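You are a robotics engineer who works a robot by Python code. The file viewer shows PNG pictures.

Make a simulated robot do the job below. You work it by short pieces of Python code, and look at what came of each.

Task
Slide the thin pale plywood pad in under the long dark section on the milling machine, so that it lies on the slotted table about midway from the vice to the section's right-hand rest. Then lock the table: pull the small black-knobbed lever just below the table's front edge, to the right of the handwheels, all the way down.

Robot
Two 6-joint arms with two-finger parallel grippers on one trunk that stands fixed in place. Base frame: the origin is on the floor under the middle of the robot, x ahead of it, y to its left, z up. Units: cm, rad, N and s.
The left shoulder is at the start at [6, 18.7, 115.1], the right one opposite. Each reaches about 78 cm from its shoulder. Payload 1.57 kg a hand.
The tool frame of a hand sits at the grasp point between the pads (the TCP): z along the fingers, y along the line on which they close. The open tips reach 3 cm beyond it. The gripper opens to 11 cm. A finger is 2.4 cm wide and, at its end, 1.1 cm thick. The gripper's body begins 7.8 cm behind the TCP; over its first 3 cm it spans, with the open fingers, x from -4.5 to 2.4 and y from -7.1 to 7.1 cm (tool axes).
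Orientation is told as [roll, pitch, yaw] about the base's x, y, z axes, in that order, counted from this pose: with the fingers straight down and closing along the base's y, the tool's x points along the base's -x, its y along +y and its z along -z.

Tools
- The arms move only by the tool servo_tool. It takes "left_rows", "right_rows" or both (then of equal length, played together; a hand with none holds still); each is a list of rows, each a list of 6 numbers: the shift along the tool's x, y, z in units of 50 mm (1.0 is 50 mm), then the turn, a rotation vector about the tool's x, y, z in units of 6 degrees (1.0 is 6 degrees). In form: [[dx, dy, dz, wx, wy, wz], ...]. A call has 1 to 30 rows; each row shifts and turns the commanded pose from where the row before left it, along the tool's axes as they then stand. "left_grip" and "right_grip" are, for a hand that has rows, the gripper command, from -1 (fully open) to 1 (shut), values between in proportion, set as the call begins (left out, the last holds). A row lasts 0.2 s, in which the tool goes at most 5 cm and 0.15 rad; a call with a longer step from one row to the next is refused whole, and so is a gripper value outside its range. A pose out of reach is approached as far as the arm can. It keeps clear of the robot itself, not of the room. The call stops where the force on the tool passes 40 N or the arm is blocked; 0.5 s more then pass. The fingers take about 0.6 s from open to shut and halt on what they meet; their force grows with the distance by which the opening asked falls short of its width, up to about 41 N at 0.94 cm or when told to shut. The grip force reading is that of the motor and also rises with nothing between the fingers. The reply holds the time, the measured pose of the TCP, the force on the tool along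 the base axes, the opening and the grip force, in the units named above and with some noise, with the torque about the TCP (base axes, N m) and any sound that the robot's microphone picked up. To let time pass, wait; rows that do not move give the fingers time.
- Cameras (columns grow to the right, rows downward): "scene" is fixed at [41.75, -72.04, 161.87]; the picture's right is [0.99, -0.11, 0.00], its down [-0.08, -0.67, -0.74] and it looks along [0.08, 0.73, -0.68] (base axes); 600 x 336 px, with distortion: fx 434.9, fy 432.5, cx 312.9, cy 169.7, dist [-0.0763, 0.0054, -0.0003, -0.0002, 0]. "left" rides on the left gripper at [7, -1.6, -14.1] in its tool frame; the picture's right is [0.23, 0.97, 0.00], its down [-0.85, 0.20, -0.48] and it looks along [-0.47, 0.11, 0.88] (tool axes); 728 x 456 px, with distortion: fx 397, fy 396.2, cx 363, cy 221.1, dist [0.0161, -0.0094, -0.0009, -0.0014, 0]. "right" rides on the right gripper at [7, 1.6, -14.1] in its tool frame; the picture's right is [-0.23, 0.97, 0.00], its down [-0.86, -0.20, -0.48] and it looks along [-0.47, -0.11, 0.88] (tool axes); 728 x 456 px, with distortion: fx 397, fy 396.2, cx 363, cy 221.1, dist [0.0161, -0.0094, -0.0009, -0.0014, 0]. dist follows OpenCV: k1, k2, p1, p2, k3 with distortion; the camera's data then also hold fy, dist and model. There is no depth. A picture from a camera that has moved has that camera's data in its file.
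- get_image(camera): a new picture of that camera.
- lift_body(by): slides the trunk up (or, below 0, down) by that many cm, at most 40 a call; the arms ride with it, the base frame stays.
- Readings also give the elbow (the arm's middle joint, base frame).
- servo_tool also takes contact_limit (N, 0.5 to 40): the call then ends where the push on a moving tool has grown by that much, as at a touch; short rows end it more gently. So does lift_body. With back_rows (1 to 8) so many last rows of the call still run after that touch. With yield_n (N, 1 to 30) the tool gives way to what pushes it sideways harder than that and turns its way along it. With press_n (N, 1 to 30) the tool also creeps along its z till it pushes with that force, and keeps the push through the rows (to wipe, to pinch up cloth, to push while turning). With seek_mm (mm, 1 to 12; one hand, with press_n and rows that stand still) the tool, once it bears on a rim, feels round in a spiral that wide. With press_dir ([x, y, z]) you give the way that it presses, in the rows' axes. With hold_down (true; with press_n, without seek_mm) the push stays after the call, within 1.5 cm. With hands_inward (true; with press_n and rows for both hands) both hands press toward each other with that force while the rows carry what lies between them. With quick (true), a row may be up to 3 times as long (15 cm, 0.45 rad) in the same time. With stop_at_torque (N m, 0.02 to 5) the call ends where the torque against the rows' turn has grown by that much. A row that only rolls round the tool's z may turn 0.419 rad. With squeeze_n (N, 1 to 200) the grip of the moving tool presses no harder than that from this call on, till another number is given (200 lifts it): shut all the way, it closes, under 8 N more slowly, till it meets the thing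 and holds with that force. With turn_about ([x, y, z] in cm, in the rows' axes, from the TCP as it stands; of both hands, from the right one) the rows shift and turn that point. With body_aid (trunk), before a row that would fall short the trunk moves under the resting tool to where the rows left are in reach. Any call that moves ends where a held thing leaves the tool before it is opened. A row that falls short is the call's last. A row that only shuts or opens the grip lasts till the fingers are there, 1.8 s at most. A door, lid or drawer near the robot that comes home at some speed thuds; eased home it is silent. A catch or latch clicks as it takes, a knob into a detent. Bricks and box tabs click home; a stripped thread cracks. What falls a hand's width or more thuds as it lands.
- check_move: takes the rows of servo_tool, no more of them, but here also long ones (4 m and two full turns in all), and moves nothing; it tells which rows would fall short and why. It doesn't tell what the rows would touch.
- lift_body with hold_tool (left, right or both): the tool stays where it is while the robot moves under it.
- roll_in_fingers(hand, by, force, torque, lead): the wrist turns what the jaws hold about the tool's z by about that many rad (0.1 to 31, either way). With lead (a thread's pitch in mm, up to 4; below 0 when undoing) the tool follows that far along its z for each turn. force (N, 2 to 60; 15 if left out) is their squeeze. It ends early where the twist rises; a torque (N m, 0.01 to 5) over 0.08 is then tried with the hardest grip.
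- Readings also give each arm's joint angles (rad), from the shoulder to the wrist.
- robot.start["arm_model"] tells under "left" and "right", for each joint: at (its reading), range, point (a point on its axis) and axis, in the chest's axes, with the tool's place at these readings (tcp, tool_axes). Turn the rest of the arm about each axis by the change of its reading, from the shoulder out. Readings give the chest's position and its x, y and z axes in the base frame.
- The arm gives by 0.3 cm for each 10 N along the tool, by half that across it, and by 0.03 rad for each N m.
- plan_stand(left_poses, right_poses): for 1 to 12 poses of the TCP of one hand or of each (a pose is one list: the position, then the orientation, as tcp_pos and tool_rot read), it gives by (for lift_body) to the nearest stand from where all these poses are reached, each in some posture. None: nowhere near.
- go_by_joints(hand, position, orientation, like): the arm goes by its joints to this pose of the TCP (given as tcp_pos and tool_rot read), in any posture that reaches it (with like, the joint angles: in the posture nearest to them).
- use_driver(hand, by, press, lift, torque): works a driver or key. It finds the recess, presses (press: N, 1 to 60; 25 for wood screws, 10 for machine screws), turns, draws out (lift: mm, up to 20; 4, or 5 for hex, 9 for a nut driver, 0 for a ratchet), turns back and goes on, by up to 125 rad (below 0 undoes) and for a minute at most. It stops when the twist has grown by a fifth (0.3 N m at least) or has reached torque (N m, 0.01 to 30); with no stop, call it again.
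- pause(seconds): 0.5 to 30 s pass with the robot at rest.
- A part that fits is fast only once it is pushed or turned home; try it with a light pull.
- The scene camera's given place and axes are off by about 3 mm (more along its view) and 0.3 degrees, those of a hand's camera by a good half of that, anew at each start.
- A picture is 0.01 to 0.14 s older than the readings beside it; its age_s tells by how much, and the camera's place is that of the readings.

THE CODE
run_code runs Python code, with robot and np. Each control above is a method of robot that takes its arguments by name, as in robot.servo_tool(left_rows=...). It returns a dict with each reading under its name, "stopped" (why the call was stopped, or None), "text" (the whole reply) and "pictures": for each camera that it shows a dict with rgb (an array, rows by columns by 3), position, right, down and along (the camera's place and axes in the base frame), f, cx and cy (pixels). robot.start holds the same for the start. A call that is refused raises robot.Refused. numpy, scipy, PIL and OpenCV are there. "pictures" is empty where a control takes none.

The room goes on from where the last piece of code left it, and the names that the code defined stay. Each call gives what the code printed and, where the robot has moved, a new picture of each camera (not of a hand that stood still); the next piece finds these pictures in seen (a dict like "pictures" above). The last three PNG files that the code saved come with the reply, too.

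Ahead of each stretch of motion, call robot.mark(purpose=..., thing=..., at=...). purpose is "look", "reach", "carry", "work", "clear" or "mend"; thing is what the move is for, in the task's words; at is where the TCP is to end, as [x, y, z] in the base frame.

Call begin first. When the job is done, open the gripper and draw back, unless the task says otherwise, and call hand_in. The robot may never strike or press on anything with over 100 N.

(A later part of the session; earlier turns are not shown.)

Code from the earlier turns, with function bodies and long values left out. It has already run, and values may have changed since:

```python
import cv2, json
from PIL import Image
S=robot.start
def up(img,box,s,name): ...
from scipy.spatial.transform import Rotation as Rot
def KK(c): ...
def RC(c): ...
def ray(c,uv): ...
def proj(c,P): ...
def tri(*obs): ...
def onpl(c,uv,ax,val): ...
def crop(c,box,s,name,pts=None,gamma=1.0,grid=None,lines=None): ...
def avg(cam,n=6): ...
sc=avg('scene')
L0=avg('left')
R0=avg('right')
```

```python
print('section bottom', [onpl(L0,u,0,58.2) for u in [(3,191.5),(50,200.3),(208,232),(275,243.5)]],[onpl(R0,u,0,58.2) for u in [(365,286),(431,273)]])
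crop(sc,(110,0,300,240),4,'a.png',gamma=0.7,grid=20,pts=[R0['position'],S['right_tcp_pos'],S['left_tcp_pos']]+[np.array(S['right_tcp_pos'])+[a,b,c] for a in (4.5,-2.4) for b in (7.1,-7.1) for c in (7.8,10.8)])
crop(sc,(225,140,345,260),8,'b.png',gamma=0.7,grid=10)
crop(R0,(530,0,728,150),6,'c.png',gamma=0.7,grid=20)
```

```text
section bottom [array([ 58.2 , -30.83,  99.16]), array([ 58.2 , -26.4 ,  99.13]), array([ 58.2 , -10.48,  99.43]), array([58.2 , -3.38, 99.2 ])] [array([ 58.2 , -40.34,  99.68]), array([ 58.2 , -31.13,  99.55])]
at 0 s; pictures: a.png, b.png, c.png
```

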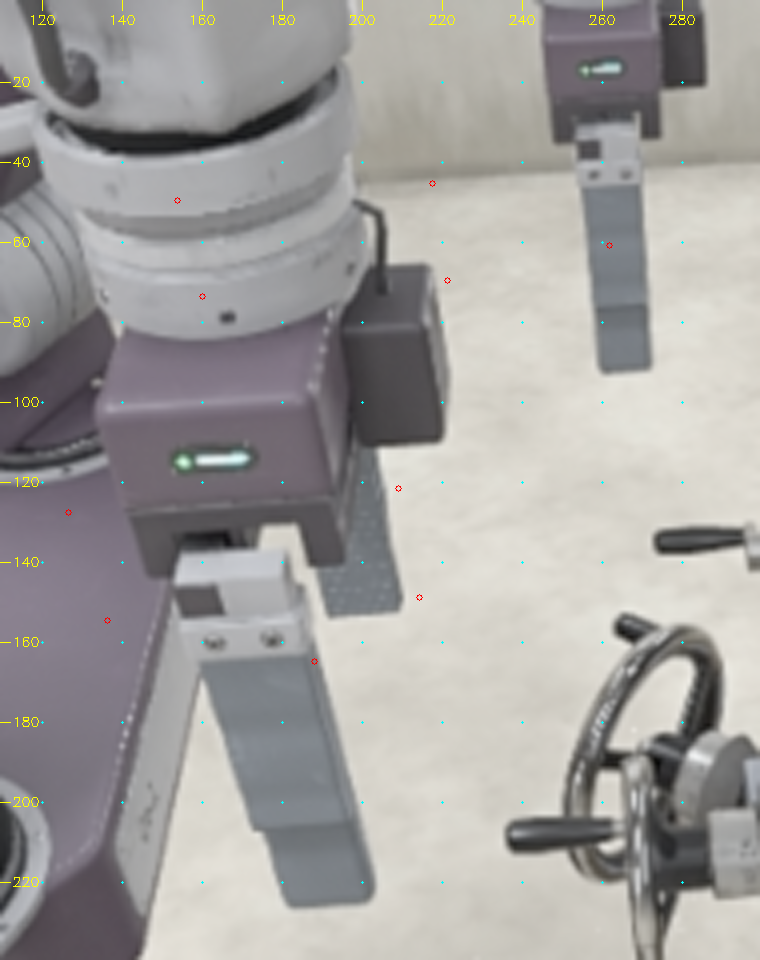

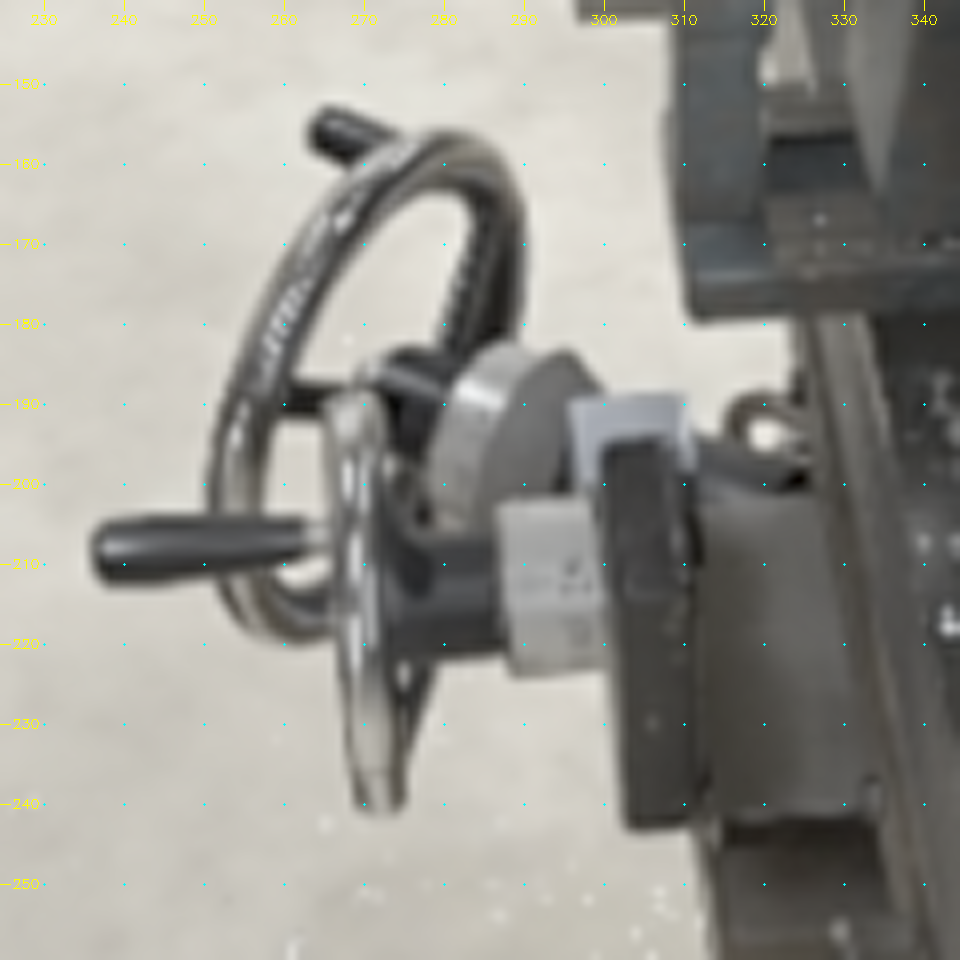

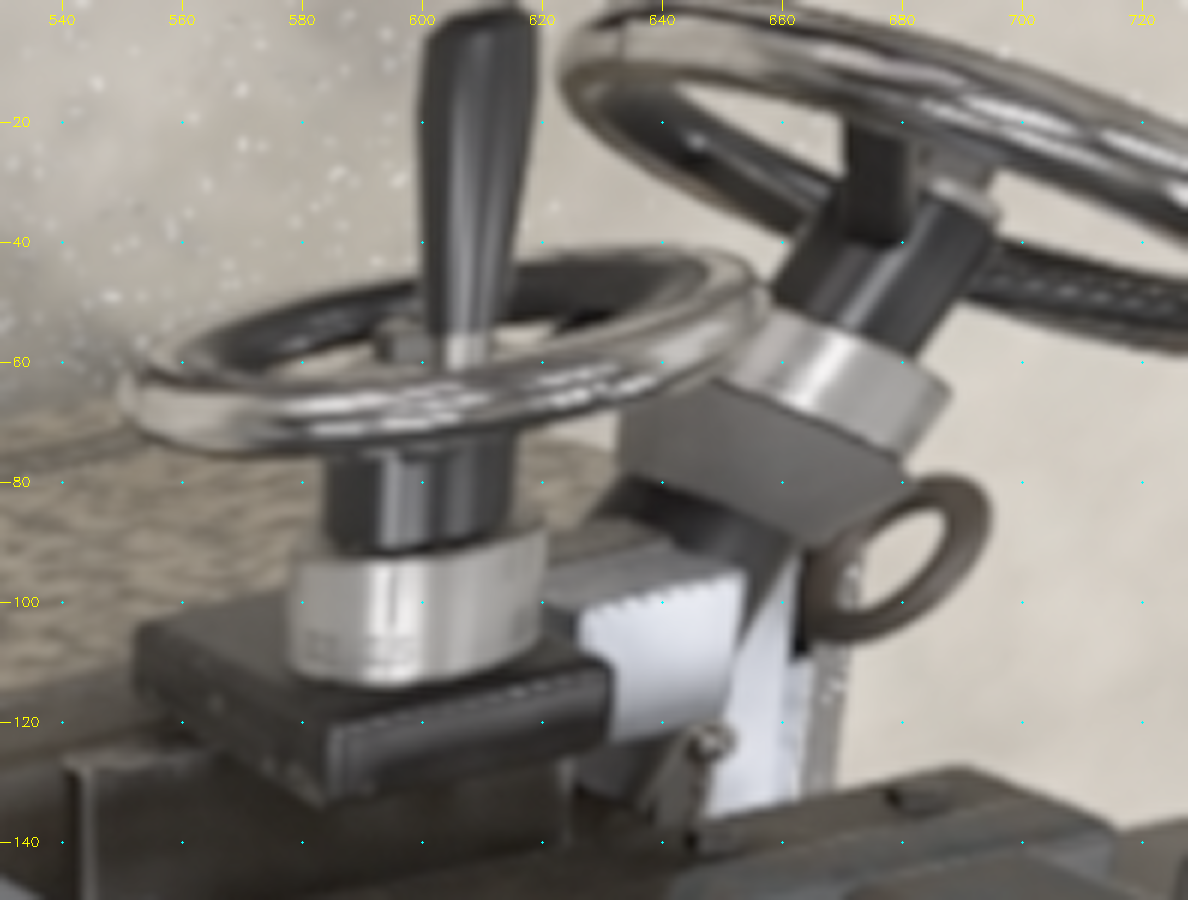

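```python
print('handle tip',tri((sc,(236.5,208.5)),(R0,(610,3))))
print('handle base',tri((sc,(264,206.5)),(R0,(607.5,58)),(L0,(319,40))))
print('wheel', [onpl(L0,u,0,39) for u in [(284,37),(386,63)]],[onpl(R0,u,0,39) for u in [(550,66),(657,47)]])
print('wheel ctr',tri((sc,(270.5,215)),(R0,(603,58)),(L0,(335,50))))
print('crank tip',tri((sc,(274,135)),(L0,(413,121))))
AM=S['arm_model']
def fk(hand,q,chest=None,axes=None,full=False):
    m=AM[hand];T=np.eye(4);pts=[]
    for i in range(7):
        a=np.array(m['axis'][i]);p=np.array(m['point'][i])
        pts.append(T[:3,:3]@p+T[:3,3])
        if np.linalg.norm(a)<.5: continue
        R=Rot.from_rotvec(a/np.linalg.norm(a)*(q[i]-m['at'][i])).as_matrix()
        M=np.eye(4);M[:3,:3]=R;M[:3,3]=p-R@p;T=T@M
    ch=np.array(S['chest position'] if chest is None else chest);A=np.array(S['chest axes'] if axes is None else axes).T
    p=ch+A@(T[:3,:3]@np.array(m['tcp'])+T[:3,3]);R=A@T[:3,:3]@np.array(m['tool_axes']).T
    return (p,R,[ch+A@x for x in pts]) if full else (p,R)
from scipy.optimize import least_squares
D=np.diag([-1.,1,-1])
def Rof(rpy): return Rot.from_euler('xyz',rpy).as_matrix()@D
def rpyof(R): return Rot.from_matrix(R@D).as_euler('xyz')
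def ik(hand,p,R,q0,dz=0):
    ch=np.array(S['chest position'])+[0,0,dz];idx=[0,1,3,4,5,6]
    def f(x):
        q=np.zeros(7);q[idx]=x;pp,RR=fk(hand,q,ch)
        return np.r_[pp-p,30*Rot.from_matrix(RR@R.T).as_rotvec()]
    r=least_squares(f,np.array(q0)[idx]);q=np.zeros(7);q[idx]=r.x;return q,np.linalg.norm(r.fun)
for dz in (0,):
  for pit in (40,45,50,55,60):
    print('pitch',pit,'dz',dz)
    q=S['right_joint angles']
    for p in [(56.5,-25,113.5),(43,-22,114),(43,-15.4,96),(56.5,-15.4,95.5)]:
        q,e=ik('right',np.array(p),Rof([0,-np.radians(pit),0]),q,dz);print('  ',p,q,round(e,2))
```

```text
handle tip (array([31.85, -3.2 , 87.88]), array([0.14, 0.14]))
handle base (array([38.2 , -3.12, 87.79]), array([0.08, 0.04, 0.09]))
wheel [array([39.  , -7.4 , 84.82]), array([39.  ,  4.95, 85.13])] [array([39.  , -7.74, 80.98]), array([39.  ,  4.82, 84.88])]
wheel ctr (array([39.32, -1.3 , 82.77]), array([0.19, 0.17, 0.14]))
crank tip (array([ 41.73,   7.34, 100.34]), array([0.11, 0.11]))
pitch 40 dz 0
   (56.5, -25, 113.5) [ 0.18  0.31  0.    1.77  0.3   0.39 -0.42] 0.0
   (43, -22, 114) [ 0.15 -0.15  0.    2.32  0.33  0.3  -0.43] 0.0
   (43, -15.4, 96) [-0.16  0.46  0.    2.58  0.18 -0.59 -0.03] 0.0
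   (56.5, -15.4, 95.5) [-0.1   0.69  0.    1.98  0.27 -0.24 -0.19] 0.0
pitch 45 dz 0
   (56.5, -25, 113.5) [ 0.18  0.28  0.    1.87  0.55  0.25 -0.67] 0.0
   (43, -22, 114) [ 0.16 -0.18  0.    2.41  0.7   0.18 -0.8 ] 0.0
   (43, -15.4, 96) [-0.17  0.51  0.    2.63  0.17 -0.79  0.  ] 0.0
   (56.5, -15.4, 95.5) [-0.1   0.7   0.    2.06  0.18 -0.41 -0.09] 0.0
pitch 50 dz 0
   (56.5, -25, 113.5) [ 0.19  0.26  0.    1.97  1.25  0.16 -1.38] 0.0
   (43, -22, 114) [ 0.17 -0.2   0.    2.49  1.71  0.13 -1.83] 0.0
   (43, -15.4, 96) [-0.18  0.59  0.    2.68  3.31  1.   -3.11] 0.0
   (56.5, -15.4, 95.5) [-0.11  0.73  0.    2.11  3.29  0.58 -3.2 ] 0.0
pitch 55 dz 0
   (56.5, -25, 113.5) [ 0.2   0.26  0.    2.06  2.19  0.2  -2.32] 0.0
   (43, -22, 114) [ 0.19 -0.2   0.    2.58  2.45  0.24 -2.57] 0.0
   (43, -15.4, 96) [-0.19  0.69  0.    2.72  3.31  1.22 -3.09] 0.0
   (56.5, -15.4, 95.5) [-0.11  0.77  0.    2.16  3.27  0.75 -3.17] 0.0
pitch 60 dz 0
   (56.5, -25, 113.5) [ 0.21  0.26  0.    2.13 -0.57 -0.34  0.43] 0.0
   (43, -22, 114) [ 0.2  -0.18  0.    2.66 -0.45 -0.41  0.32] 0.0
   (43, -15.4, 96) [-0.21  0.8   0.    2.73  0.18 -1.43  0.08] 0.0
   (56.5, -15.4, 95.5) [-0.11  0.82  0.    2.19  0.12 -0.92 -0.02] 0.0
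at 0 s; pictures: none, as the robot has not moved
```

```python
st=S
def pose(r=None,h='right'):
    r=r or st; return np.array(r[h+'_tcp_pos'],float),Rof(r[h+'_tool_rot'])
def rows_of(poses,start=None):
    p,R=start or pose();rows=[]
    for p2,R2 in poses:
        rows.append([float(x) for x in np.r_[R.T@(np.array(p2)-p)/5,Rot.from_matrix(R.T@R2).as_rotvec()/np.radians(6)]]);p,R=np.array(p2),R2
    return rows
def ease(n):
    t=np.arange(1,n+1)/n; return .5-.5*np.cos(np.pi*t)
def bez(ctrl,s):
    c=[np.array(x,float) for x in ctrl]
    while len(c)>1: c=[(1-s)*a+s*b for a,b in zip(c[:-1],c[1:])]
    return c[0]
def path(ctrl,R1,n,start=None):
    p0,R0_=start or pose();w=Rot.from_matrix(R0_.T@R1).as_rotvec()
    return [(bez([p0]+list(ctrl),s),R0_@Rot.from_rotvec(w*s).as_matrix()) for s in ease(n)]
def show(r):
    print('stopped',r['stopped'],'t',r['time'])
    for k in r:
        if k.startswith('right_') or k in('chest position','left_tcp_pos') or 'sound' in k: print(' ',k,r[k])
def go(poses,**kw):
    global st
    st=robot.servo_tool(right_rows=rows_of(poses),**kw);print(st['text']);return st
TH=np.radians(40);RG=Rof([0,-TH,0]);print(RG)
A=np.array([58.4,-25.0,110.6]);G=A-3*RG[:,2]-1.2*RG[:,0];print('grasp',G)
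PRE=G-5*RG[:,2];print(PRE)
pp=path([(43,-26,126),PRE],RG,12)
print(robot.check_move(right_rows=rows_of(pp))['text'])
print(np.array(rows_of(pp)))
```

```text
[[-0.77  0.    0.64]
 [ 0.    1.    0.  ]
 [-0.64  0.   -0.77]]
grasp [ 57.39 -25.   113.67]
[ 54.18 -25.   117.5 ]
every row is in reach
[[-0.08  0.06  0.02  0.   -0.11  0.  ]
 [-0.22  0.16  0.07  0.   -0.33  0.  ]
 [-0.35  0.24  0.14  0.   -0.53  0.  ]
 [-0.44  0.29  0.23  0.   -0.69  0.  ]
 [-0.49  0.3   0.33  0.   -0.8   0.  ]
 [-0.48  0.27  0.43  0.   -0.86  0.  ]
 [-0.43  0.22  0.5   0.   -0.86  0.  ]
 [-0.34  0.16  0.53  0.   -0.8   0.  ]
 [-0.25  0.1   0.5   0.   -0.69  0.  ]
 [-0.15  0.06  0.41  0.   -0.53  0.  ]
 [-0.08  0.03  0.27  0.   -0.33  0.  ]
 [-0.02  0.01  0.09  0.   -0.11  0.  ]]
at 0 s; pictures: scene
```

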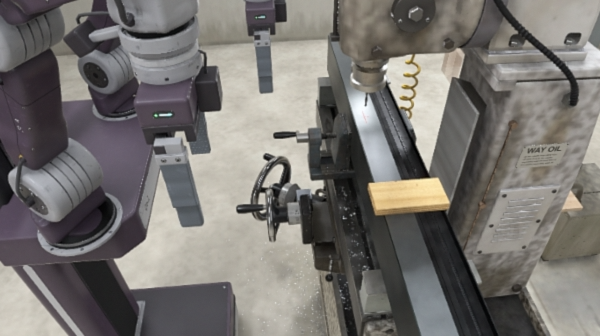

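```python
robot.mark(purpose='reach',thing='thin pale plywood pad',at=[float(x) for x in G])
gw=lambda w:1-2*w/11.
go(pp,right_grip=gw(9))
R1=avg('right');sc1=avg('scene')
def boxlines(lo,hi):
    import itertools
    c=[np.array(x) for x in itertools.product(*zip(lo,hi))]
    return [(a,b) for i,a in enumerate(c) for b in c[i+1:] if (a!=b).sum()==1]
crop(R1,(150,0,600,300),3,'a.png',gamma=0.8,grid=20,lines=boxlines((56.62,-28,110.3),(68.65,-22,111.8)))
```

```text
time: 3.0
left_tcp_pos: [40.64, 2.4, 122.12]
left_tool_rot: [0.001, 0.002, 0.0]
left_ft_force: [0.0, -0.1, 0.9]
left_moment: [-0.03, 0.01, 0.01]
left_grip_width: 11.01
left_grasp_force: 0.1
left_joint angles: [-0.44, 0.375, 0.0, 1.086, 0.0, 1.682, 0.44]
left_elbow: [18.29, 13.11, 140.65]
right_tcp_pos: [54.2, -24.92, 117.52]
right_tool_rot: [-0.002, -0.7, -0.002]
right_ft_force: [-0.2, 0.6, -0.3]
right_moment: [0.02, 0.0, 0.02]
right_grip_width: 8.99
right_grasp_force: 0.0
right_joint angles: [0.183, 0.187, 0.0, 1.773, 0.239, 0.504, -0.351]
right_elbow: [14.71, -20.1, 142.63]
right joints allow a turn about the tool's z of: [3.316, -2.618]
trunk travel left (down, up): [-67.9, 31.1]
chest position: [0.11, -0.09, 115.08]
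chest axes: [[1.0, 0.0, -0.0011], [0.0, 1.0, 0.0006], [0.0011, -0.0006, 1.0]]
at 3 s; pictures: scene, right, a.png
```

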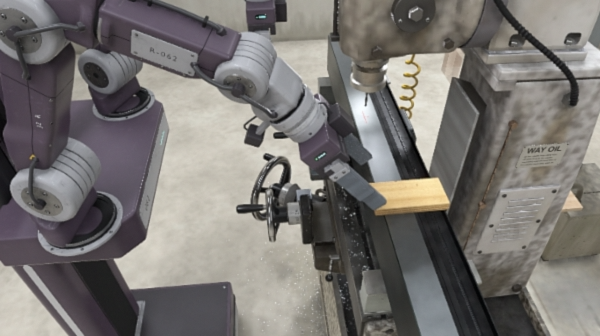

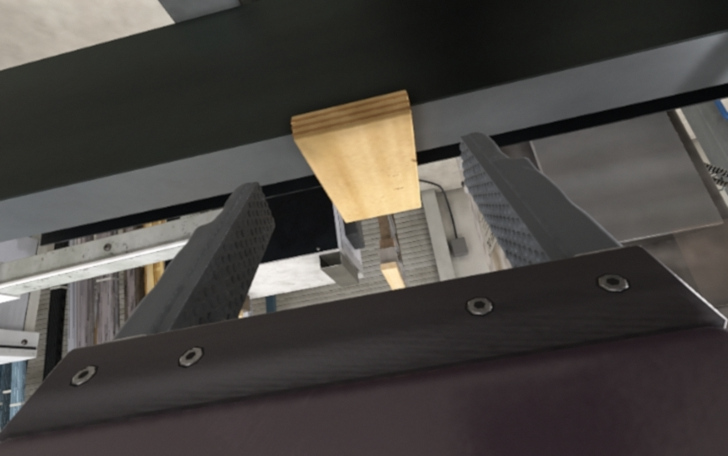

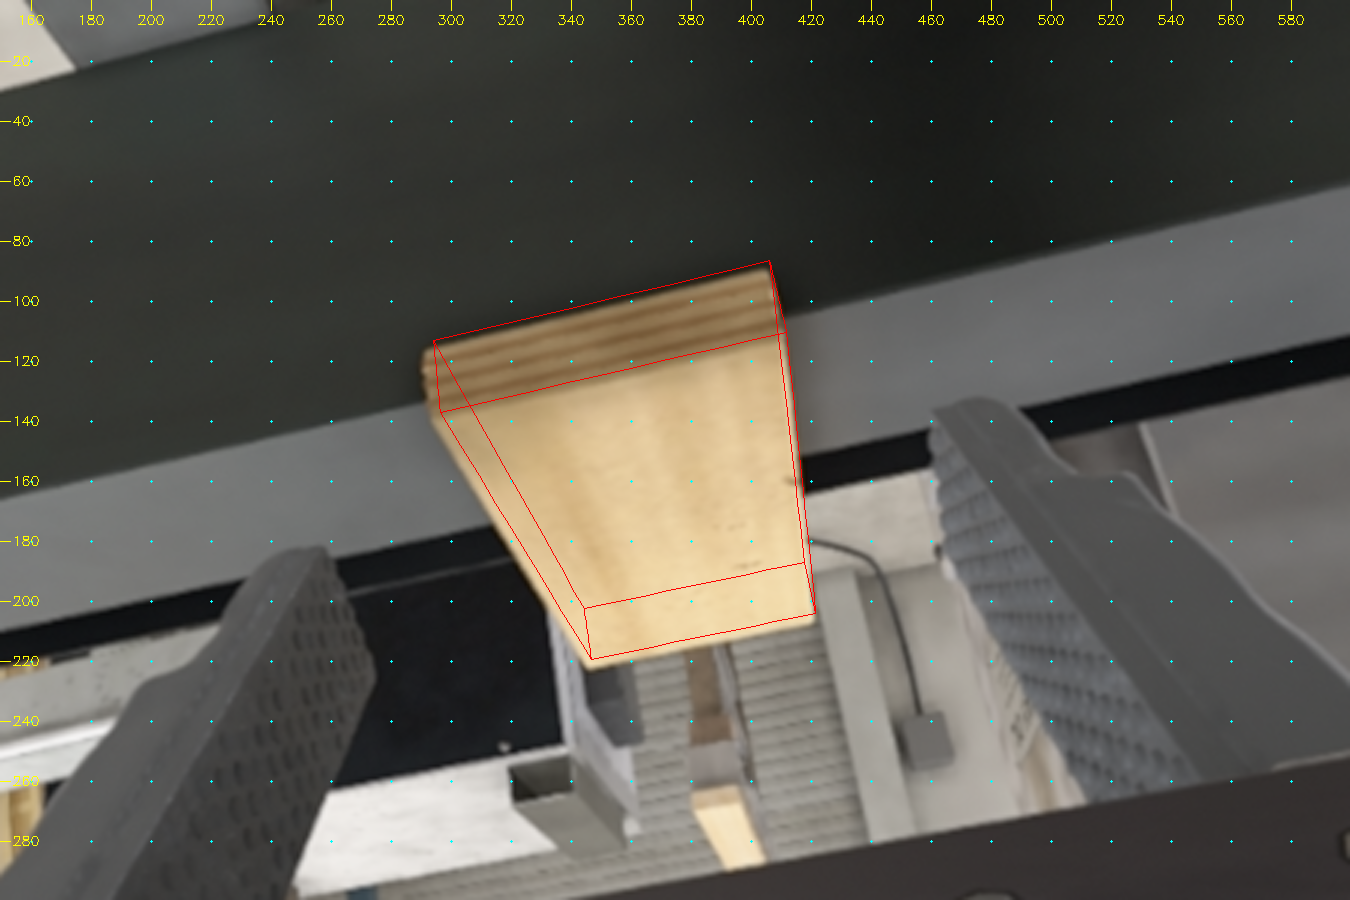

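```python
for n,a,b in [('bfr',(375,215.3),(290.5,116.5)),('bfl',(367.3,189),(406.5,89.5)),('tfr',(375.5,209),(293,139)),('tfl',(368,182.5),(411,111.5)),('tbr',(450,203),(345,222.5)),('tbl',(438,177),(421.5,207))]:
    print(n,tri((sc,a),(R1,b)))
print([onpl(R1,u,2,110.45) for u in [(150,165.5),(290,134),(414,104),(600,61)]])
print([onpl(R1,u,0,58.2) for u in [(0,71),(175,23),(240,7.5)]])
p,R=pose()
fl=[]
for sy in(-4.5,4.5):
    fl+=[(p+R@[1.2,sy,3],p+R@[-1.2,sy,3]),(p+R@[1.2,sy,3],p+R@[1.2,sy,-3]),(p+R@[-1.2,sy,3],p+R@[-1.2,sy,-3])]
crop(R1,(150,60,600,340),3,'a.png',gamma=0.7,lines=fl)
crop(sc1,(230,80,460,240),6,'b.png',gamma=0.7,lines=fl,pts=[R1['position']])
```

```text
bfr (array([ 56.55, -28.16, 110.55]), array([0.03, 0.03]))
bfl (array([ 56.64, -22.04, 110.42]), array([0.05, 0.05]))
tfr (array([ 56.5 , -28.13, 112.  ]), array([0.03, 0.03]))
tfl (array([ 56.61, -22.05, 111.88]), array([0., 0.]))
tbr (array([ 68.55, -28.19, 112.03]), array([0.06, 0.06]))
tbl (array([ 68.61, -22.1 , 112.  ]), array([0.08, 0.08]))
[array([ 58.02, -37.27, 110.45]), array([ 58.08, -28.76, 110.45]), array([ 57.99, -21.7 , 110.45]), array([ 58.08, -12.03, 110.45])]
[array([ 58.2 , -49.82,  99.36]), array([ 58.2 , -36.16,  99.29]), array([ 58.2 , -31.43,  99.48])]
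at 3 s; pictures: a.png, b.png
```

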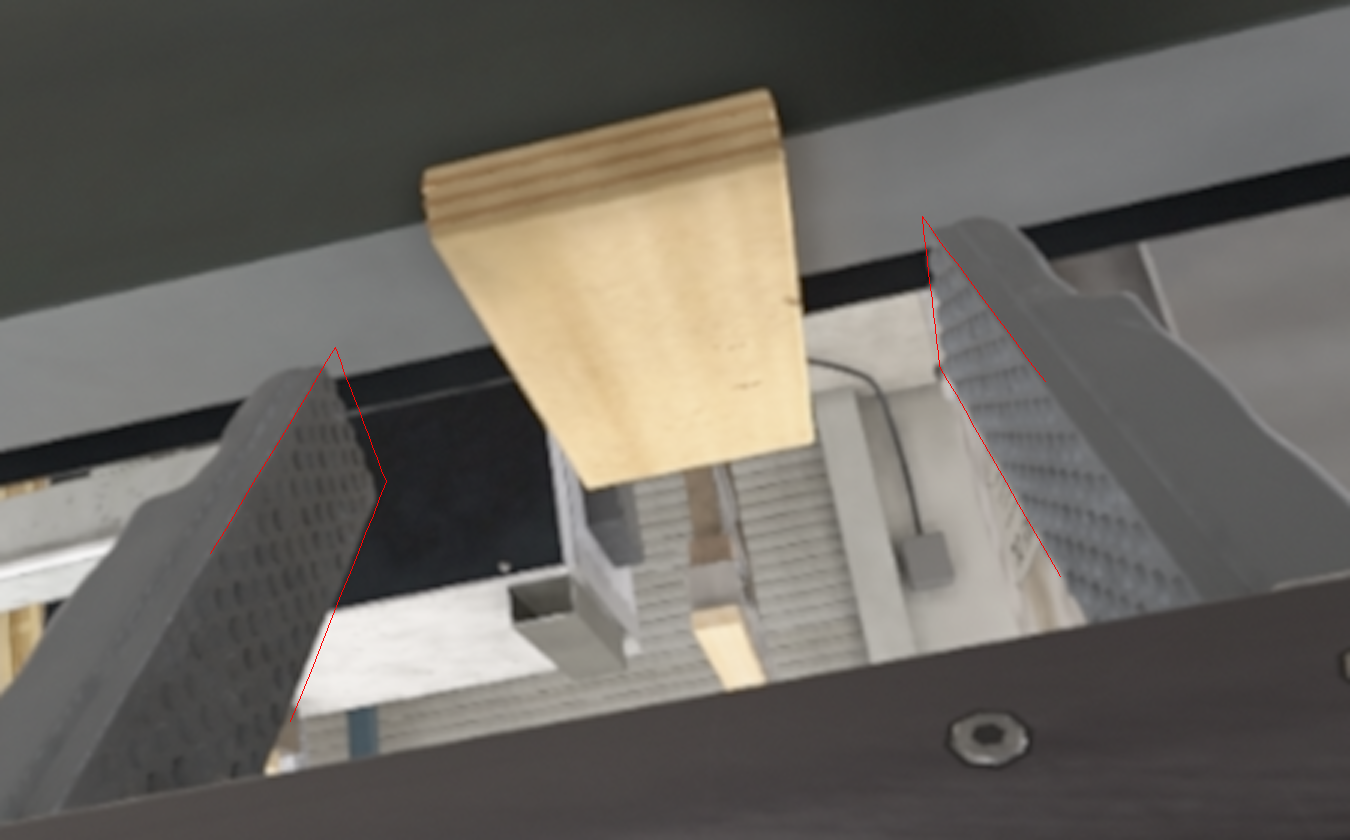

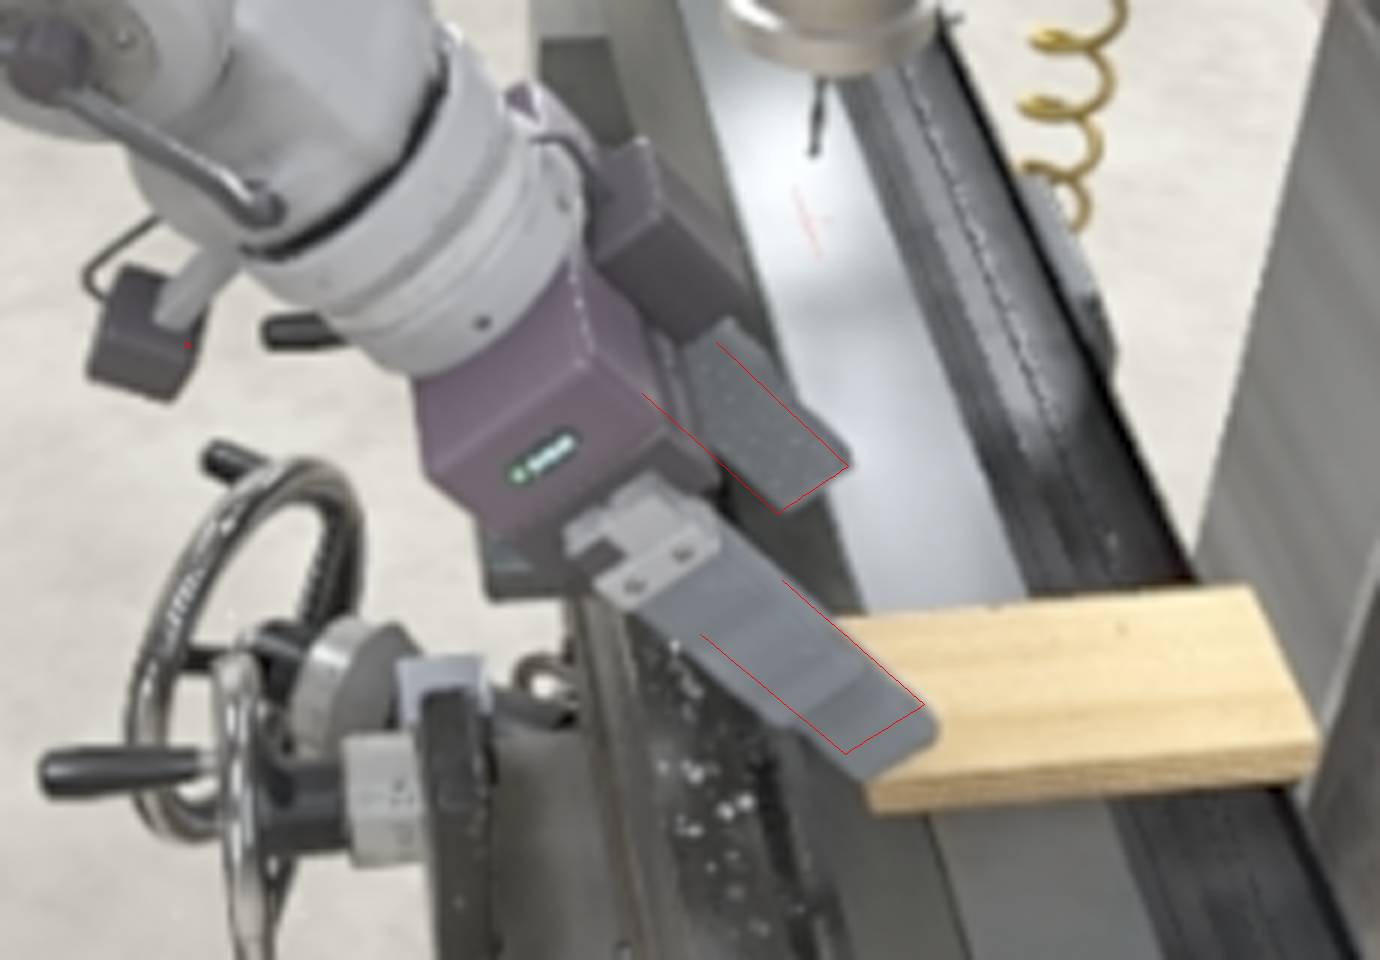

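```python
A=np.array([58.45,-25.05,110.66]);G=A-3*RG[:,2]-1.2*RG[:,0]
robot.mark(purpose='reach',thing='thin pale plywood pad',at=[float(x) for x in G])
r=go(path([G],RG,6),contact_limit=6)
if not r['stopped']:
    st=robot.servo_tool(right_rows=[[0]*6]*2,right_grip=1);print(st['text'])
    R2=avg('right');sc2=avg('scene')
    crop(R2,(150,60,600,340),3,'a.png',gamma=0.7,grid=20)
    crop(sc2,(300,120,460,240),7,'b.png',gamma=0.7,grid=10)
```

```text
time: 6.2
left_tcp_pos: [40.63, 2.39, 122.13]
left_tool_rot: [0.001, 0.002, 0.0]
left_ft_force: [0.2, -0.9, -0.5]
left_moment: [0.04, 0.0, -0.04]
left_grip_width: 11.01
left_grasp_force: 0.0
left_joint angles: [-0.44, 0.375, 0.0, 1.086, 0.0, 1.682, 0.44]
left_elbow: [18.17, 13.2, 140.61]
right_tcp_pos: [57.29, -24.98, 113.72]
right_tool_rot: [-0.001, -0.697, 0.006]
right_ft_force: [-1.2, 0.0, -0.1]
right_moment: [0.0, 0.0, -0.02]
right_grip_width: 8.99
right_grasp_force: 0.0
right_joint angles: [0.175, 0.326, 0.0, 1.723, 0.286, 0.419, -0.401]
right_elbow: [18.17, -20.76, 140.58]
right joints allow a turn about the tool's z of: [3.316, -2.618]
trunk travel left (down, up): [-67.9, 31.1]
chest position: [0.12, 0.03, 115.1]
chest axes: [[1.0, 0.0, -0.0013], [0.0, 1.0, 0.0006], [0.0013, -0.0006, 1.0]]
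time: 7.4
left_tcp_pos: [40.63, 2.38, 122.13]
left_tool_rot: [0.001, 0.002, 0.0]
left_ft_force: [0.1, 0.0, -0.2]
left_mean force: [0.06, -0.09, -0.22]
left_moment: [0.02, 0.01, -0.03]
left_grip_width: 11.01
left_grasp_force: 0.1
left_joint angles: [-0.44, 0.375, 0.0, 1.086, 0.0, 1.681, 0.44]
left_elbow: [18.4, 13.15, 140.22]
right_tcp_pos: [57.27, -24.94, 113.72]
right_tool_rot: [0.002, -0.693, 0.006]
right_ft_force: [0.0, -0.2, -0.2]
right_mean force: [0.02, -0.07, 0.44]
right_moment: [-0.03, 0.01, -0.01]
right_grip_width: 5.87
right_grasp_force: 40.7
right_joint angles: [0.175, 0.326, 0.0, 1.719, 0.283, 0.424, -0.396]
right_elbow: [18.17, -20.76, 140.58]
right joints allow a turn about the tool's z of: [3.316, -2.618]
trunk travel left (down, up): [-67.9, 31.1]
chest position: [0.11, 0.02, 115.1]
chest axes: [[1.0, 0.0, -0.0012], [0.0, 1.0, 0.0007], [0.0012, -0.0007, 1.0]]
at 7 s; pictures: scene, right, a.png, b.png
```

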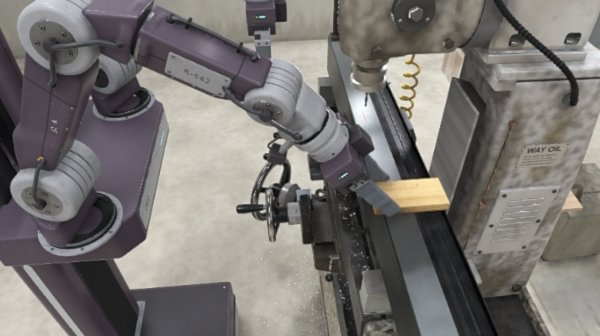

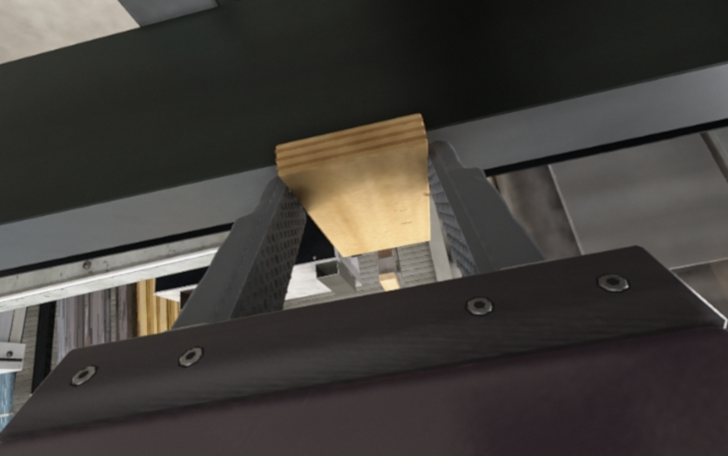

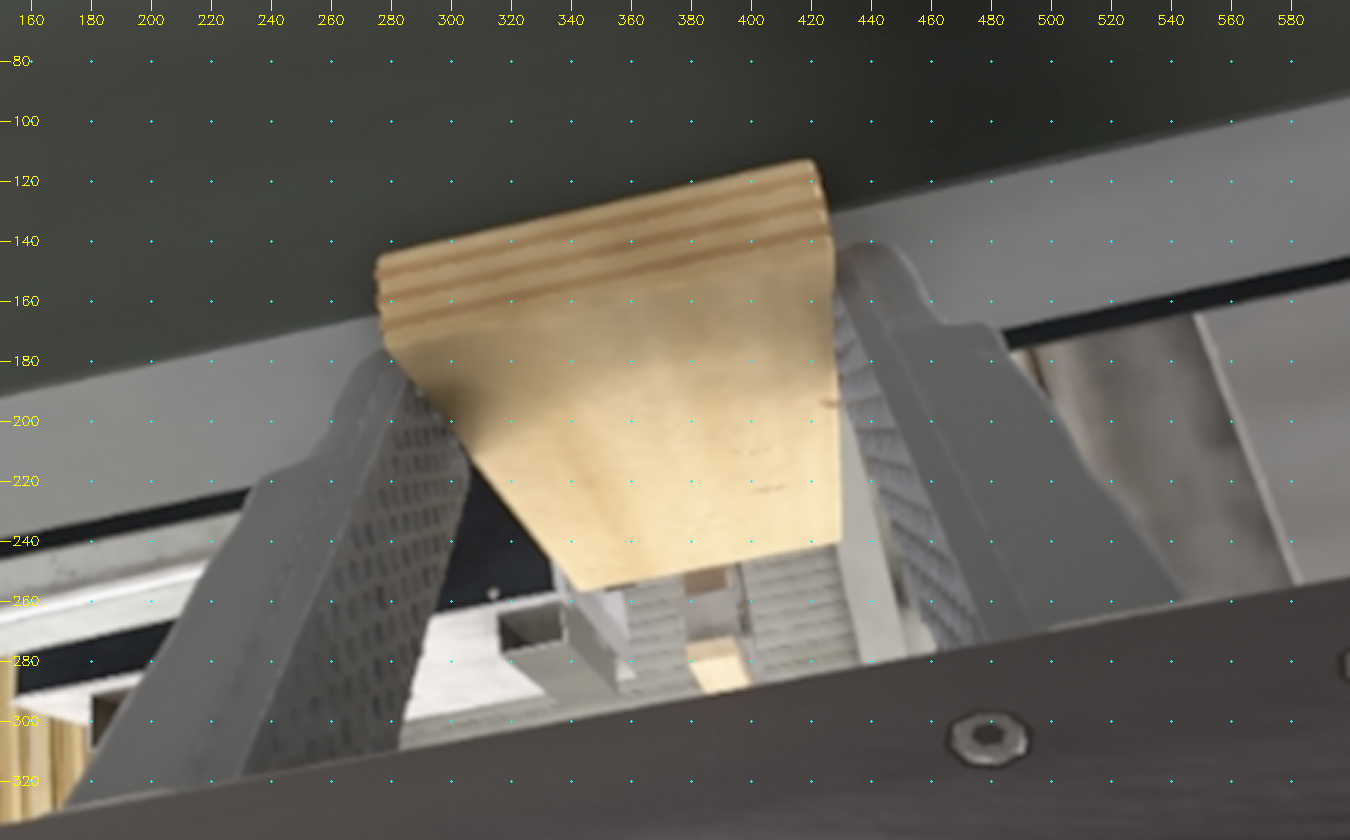

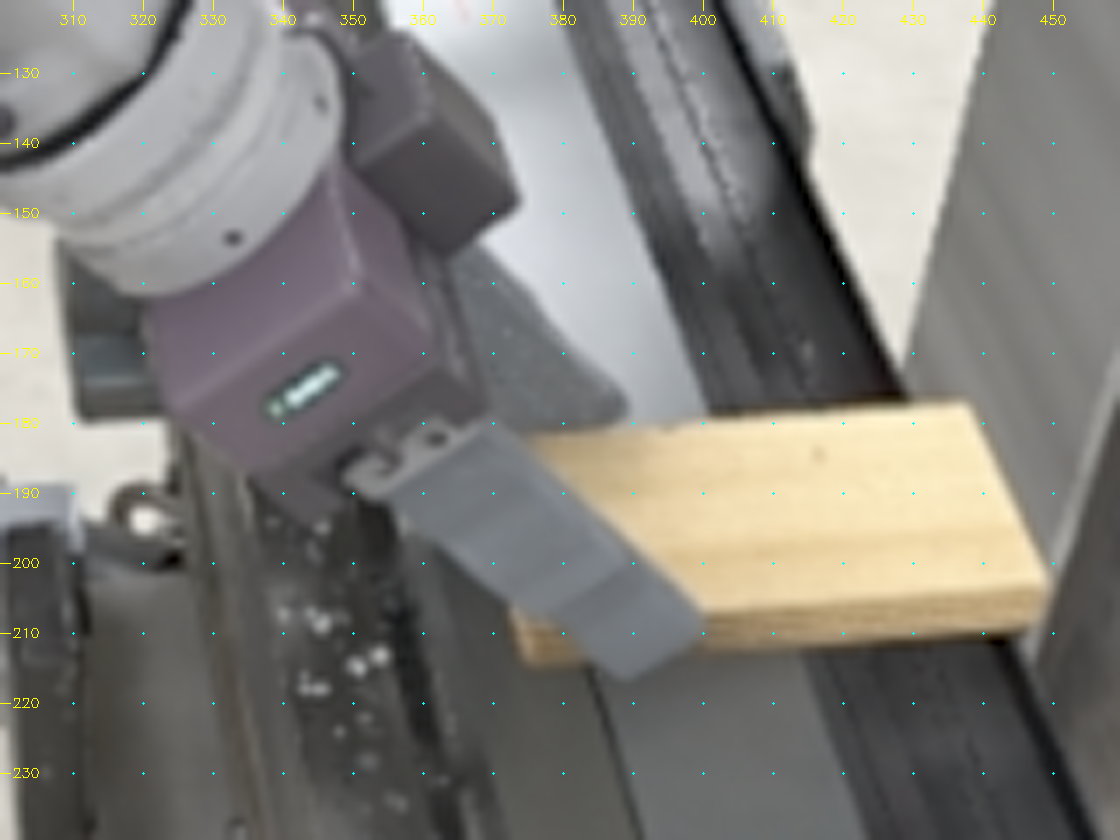

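```python
pG,RGm=pose()
padc=[np.array(x) for x in [(56.55,-27.97,110.48),(56.55,-21.95,110.48),(68.58,-21.9,110.48),(68.58,-27.92,110.48)]]
padc+= [x+[0,0,1.5] for x in padc]
padT=[RGm.T@(x-pG) for x in padc]
def padlines(pc): return [(pc[i],pc[j]) for i,j in [(0,1),(1,2),(2,3),(3,0),(4,5),(5,6),(6,7),(7,4),(0,4),(1,5),(2,6),(3,7)]]
def padnow():
    p,R=pose();return [p+R@x for x in padT]
RC_=Rof([0.002,-0.694,0])
robot.mark(purpose='carry',thing='thin pale plywood pad',at=[45.0,-15.4,96.8])
go(path([pG+[0,0,1.6],pG+[-1.5,0.4,2.0]],RC_,4))
R3=avg('right');sc3=avg('scene')
crop(R3,(150,60,600,340),3,'a.png',gamma=0.7,grid=20,lines=padlines(padnow()))
crop(sc3,(300,120,460,240),7,'b.png',gamma=0.7,lines=padlines(padnow()))
```

```text
time: 8.5
left_tcp_pos: [40.63, 2.39, 122.13]
left_tool_rot: [0.001, 0.002, 0.0]
left_ft_force: [0.3, -0.4, 0.5]
left_moment: [0.01, 0.02, -0.01]
left_grip_width: 11.01
left_grasp_force: 0.1
left_joint angles: [-0.44, 0.377, 0.0, 1.084, 0.0, 1.682, 0.44]
left_elbow: [18.4, 13.15, 140.22]
right_tcp_pos: [55.79, -24.61, 115.79]
right_tool_rot: [0.002, -0.698, -0.005]
right_ft_force: [0.0, -0.2, 0.0]
right_moment: [-0.02, 0.01, 0.03]
right_grip_width: 5.87
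right_grasp_force: 41.6
right_joint angles: [0.168, 0.251, 0.0, 1.752, 0.244, 0.457, -0.346]
right_elbow: [16.21, -20.55, 141.81]
right joints allow a turn about the tool's z of: [3.316, -2.618]
trunk travel left (down, up): [-67.9, 31.1]
chest position: [0.09, 0.03, 115.1]
chest axes: [[1.0, 0.0, -0.001], [0.0, 1.0, 0.0006], [0.001, -0.0006, 1.0]]
at 9 s; pictures: scene, right, a.png, b.png
```

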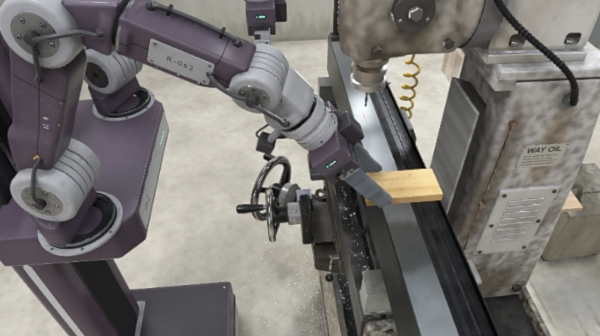

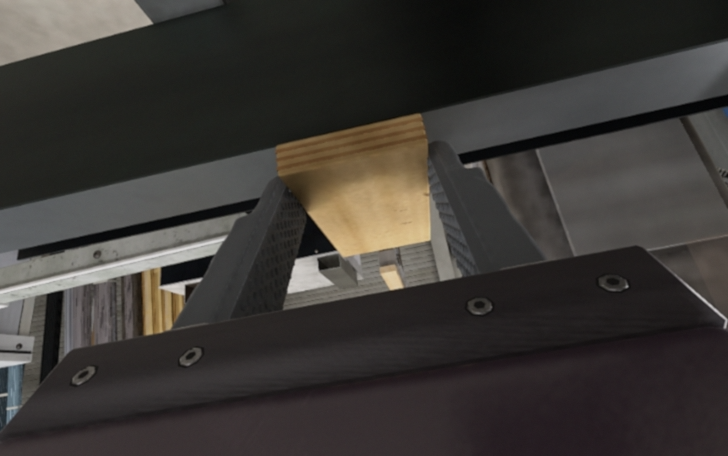

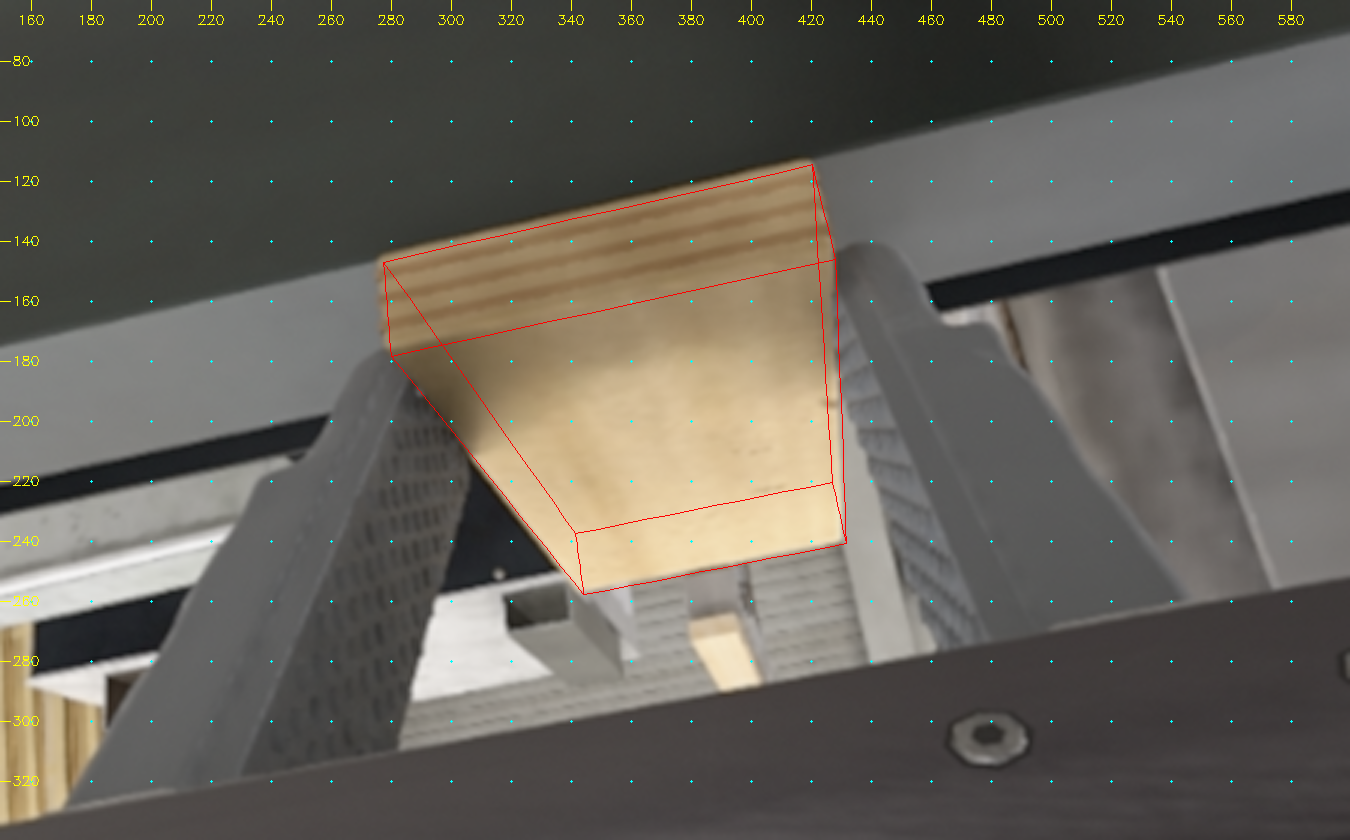

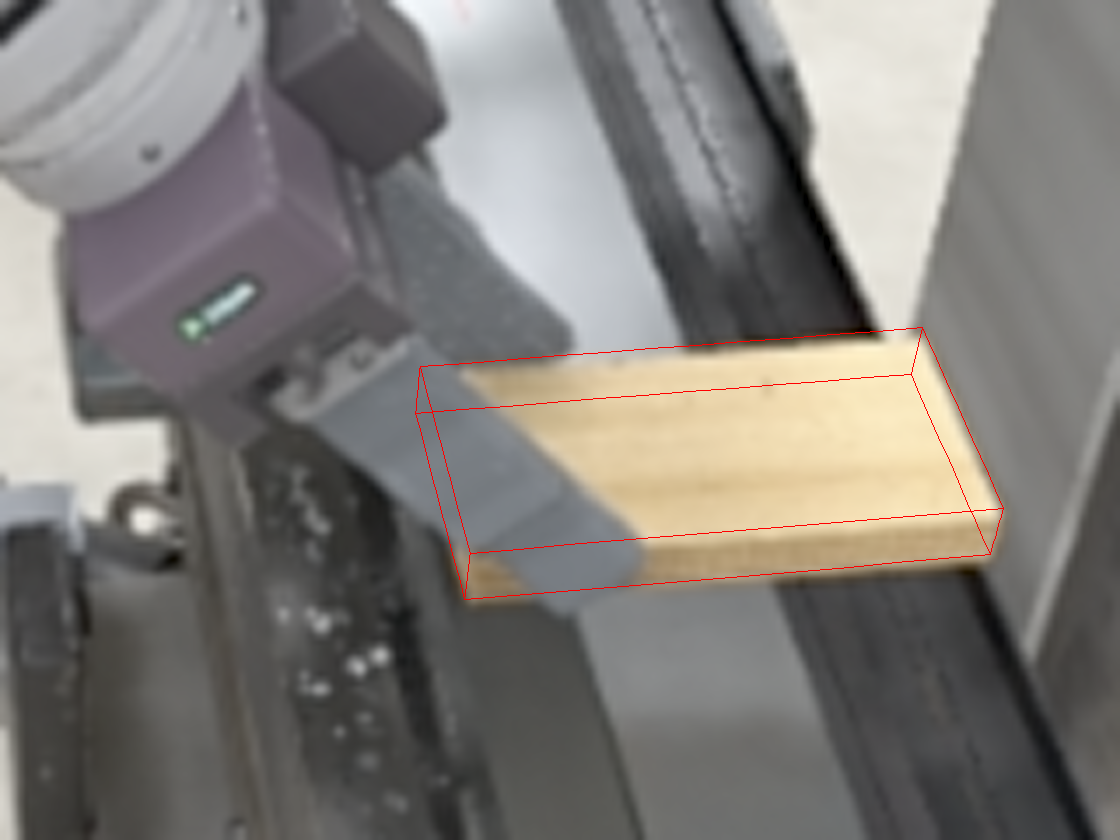

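```python
from scipy.interpolate import PchipInterpolator
def spl(way,n,R1,start=None):
    p0,Ra=start or pose();W=np.array([p0]+list(way),float)
    d=np.r_[0,np.cumsum(np.linalg.norm(np.diff(W,axis=0),axis=1))];f=PchipInterpolator(d/d[-1],W)
    w=Rot.from_matrix(Ra.T@R1).as_rotvec()
    t=np.arange(n)+.5; v=np.minimum(1,np.minimum(t,n-t)/3); s=np.cumsum(v)/v.sum()
    return [(f(min(x,1)),Ra@Rot.from_rotvec(w*x).as_matrix()) for x in s]
RC_=Rof([0.002,-0.697,0])
pp=spl([(48.5,-22.5,116),(45.7,-21.4,115.2),(44.9,-20.2,112),(44.9,-18.65,107.2),(45.2,-16.3,100),(45.6,-15.4,97.0)],17,RC_)
q=st['right_joint angles']
for p,R in pp:
    q,e=ik('right',p,R,q);print(p,q,round(e,2),'far bottom',p+R@padT[2])
print(robot.check_move(right_rows=rows_of(pp))['text'])
```

```text
[ 55.43 -24.53 115.82] [ 0.17  0.24  0.    1.76  0.24  0.45 -0.35] 0.0 far bottom [ 66.79 -21.61 112.63]
[ 54.37 -24.27 115.89] [ 0.17  0.21  0.    1.81  0.25  0.44 -0.35] 0.0 far bottom [ 65.73 -21.35 112.7 ]
[ 52.63 -23.8  115.96] [ 0.16  0.15  0.    1.89  0.25  0.42 -0.35] 0.0 far bottom [ 63.99 -20.88 112.78]
[ 50.59 -23.19 115.99] [ 0.15  0.08  0.    1.98  0.25  0.41 -0.34] 0.0 far bottom [ 61.94 -20.26 112.81]
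[ 48.59 -22.53 116.  ] [ 0.14  0.01  0.    2.06  0.23  0.39 -0.32] 0.0 far bottom [ 59.94 -19.6  112.81]
[ 46.41 -21.78 115.6 ] [ 0.12 -0.06  0.    2.15  0.22  0.36 -0.3 ] 0.0 far bottom [ 57.76 -18.85 112.41]
[ 45.33 -21.02 114.49] [ 0.1  -0.09  0.    2.23  0.2   0.31 -0.26] 0.0 far bottom [ 56.68 -18.09 111.3 ]
[ 44.91 -20.29 112.28] [ 0.07 -0.06  0.    2.3   0.21  0.21 -0.25] 0.0 far bottom [ 56.26 -17.35 109.09]
[ 44.9  -19.62 110.25] [ 0.04 -0.02  0.    2.35  0.21  0.12 -0.24] 0.0 far bottom [ 56.25 -16.67 107.06]
[ 44.9  -18.97 108.2 ] [ 0.01  0.03  0.    2.39  0.34  0.02 -0.35] 0.0 far bottom [ 56.25 -16.02 105.01]
[ 44.91 -18.31 106.16] [-0.02  0.09  0.    2.43  0.14 -0.08 -0.12] 0.0 far bottom [ 56.25 -15.36 102.97]
[ 44.97 -17.64 104.12] [-0.05  0.16  0.    2.45  0.17 -0.17 -0.13] 0.0 far bottom [ 56.31 -14.68 100.93]
[ 45.07 -16.97 102.09] [-0.07  0.24  0.    2.47  0.18 -0.27 -0.11] 0.0 far bottom [ 56.41 -14.    98.9 ]
[ 45.2  -16.32 100.05] [-0.1   0.32  0.    2.48  0.18 -0.36 -0.09] 0.0 far bottom [ 56.54 -13.35  96.86]
[ 45.39 -15.8   98.36] [-0.12  0.39  0.    2.48  0.19 -0.43 -0.08] 0.0 far bottom [ 56.73 -12.83  95.16]
[ 45.55 -15.5   97.34] [-0.13  0.43  0.    2.47  0.19 -0.46 -0.07] 0.0 far bottom [ 56.89 -12.53  94.14]
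[ 45.6 -15.4  97. ] [-0.14  0.45  0.    2.47  0.19 -0.48 -0.06] 0.0 far bottom [ 56.94 -12.43  93.81]
every row is in reach
at 9 s; pictures: scene
```

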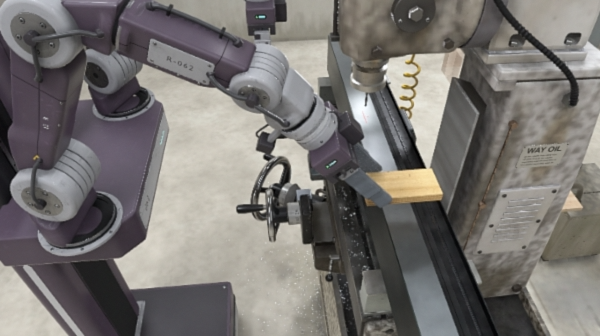

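```python
robot.mark(purpose='carry',thing='thin pale plywood pad',at=[45.6,-15.4,97.0])
go(pp)
R4=avg('right');sc4=avg('scene');L4=avg('left')
crop(R4,(0,0,728,340),2,'a.png',gamma=0.55,grid=40,lines=padlines(padnow()))
crop(sc4,(260,150,420,320),6,'b.png',gamma=0.7,lines=padlines(padnow()))
crop(L4,(0,30,400,300),3,'c.png',gamma=0.7,lines=padlines(padnow()))
```

```text
time: 12.2
left_tcp_pos: [40.62, 2.45, 122.12]
left_tool_rot: [0.001, 0.002, 0.0]
left_ft_force: [-0.5, 0.4, -0.3]
left_moment: [-0.01, 0.02, 0.01]
left_grip_width: 11.01
left_grasp_force: 0.1
left_joint angles: [-0.44, 0.375, 0.0, 1.086, 0.0, 1.682, 0.44]
left_elbow: [18.4, 13.15, 140.22]
right_tcp_pos: [45.6, -15.44, 96.95]
right_tool_rot: [0.0, -0.699, 0.001]
right_ft_force: [-0.2, 0.0, -0.3]
right_moment: [0.0, 0.02, 0.01]
right_grip_width: 5.87
right_grasp_force: 40.5
right_joint angles: [-0.138, 0.445, 0.0, 2.477, 0.187, -0.482, -0.063]
right_elbow: [21.27, -16.75, 139.63]
right joints allow a turn about the tool's z of: [2.967, -2.967]
trunk travel left (down, up): [-67.9, 31.1]
chest position: [0.11, 0.06, 115.1]
chest axes: [[1.0, 0.0, -0.0012], [0.0, 1.0, 0.0003], [0.0012, -0.0003, 1.0]]
at 12 s; pictures: scene, right, a.png, b.png, c.png
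```

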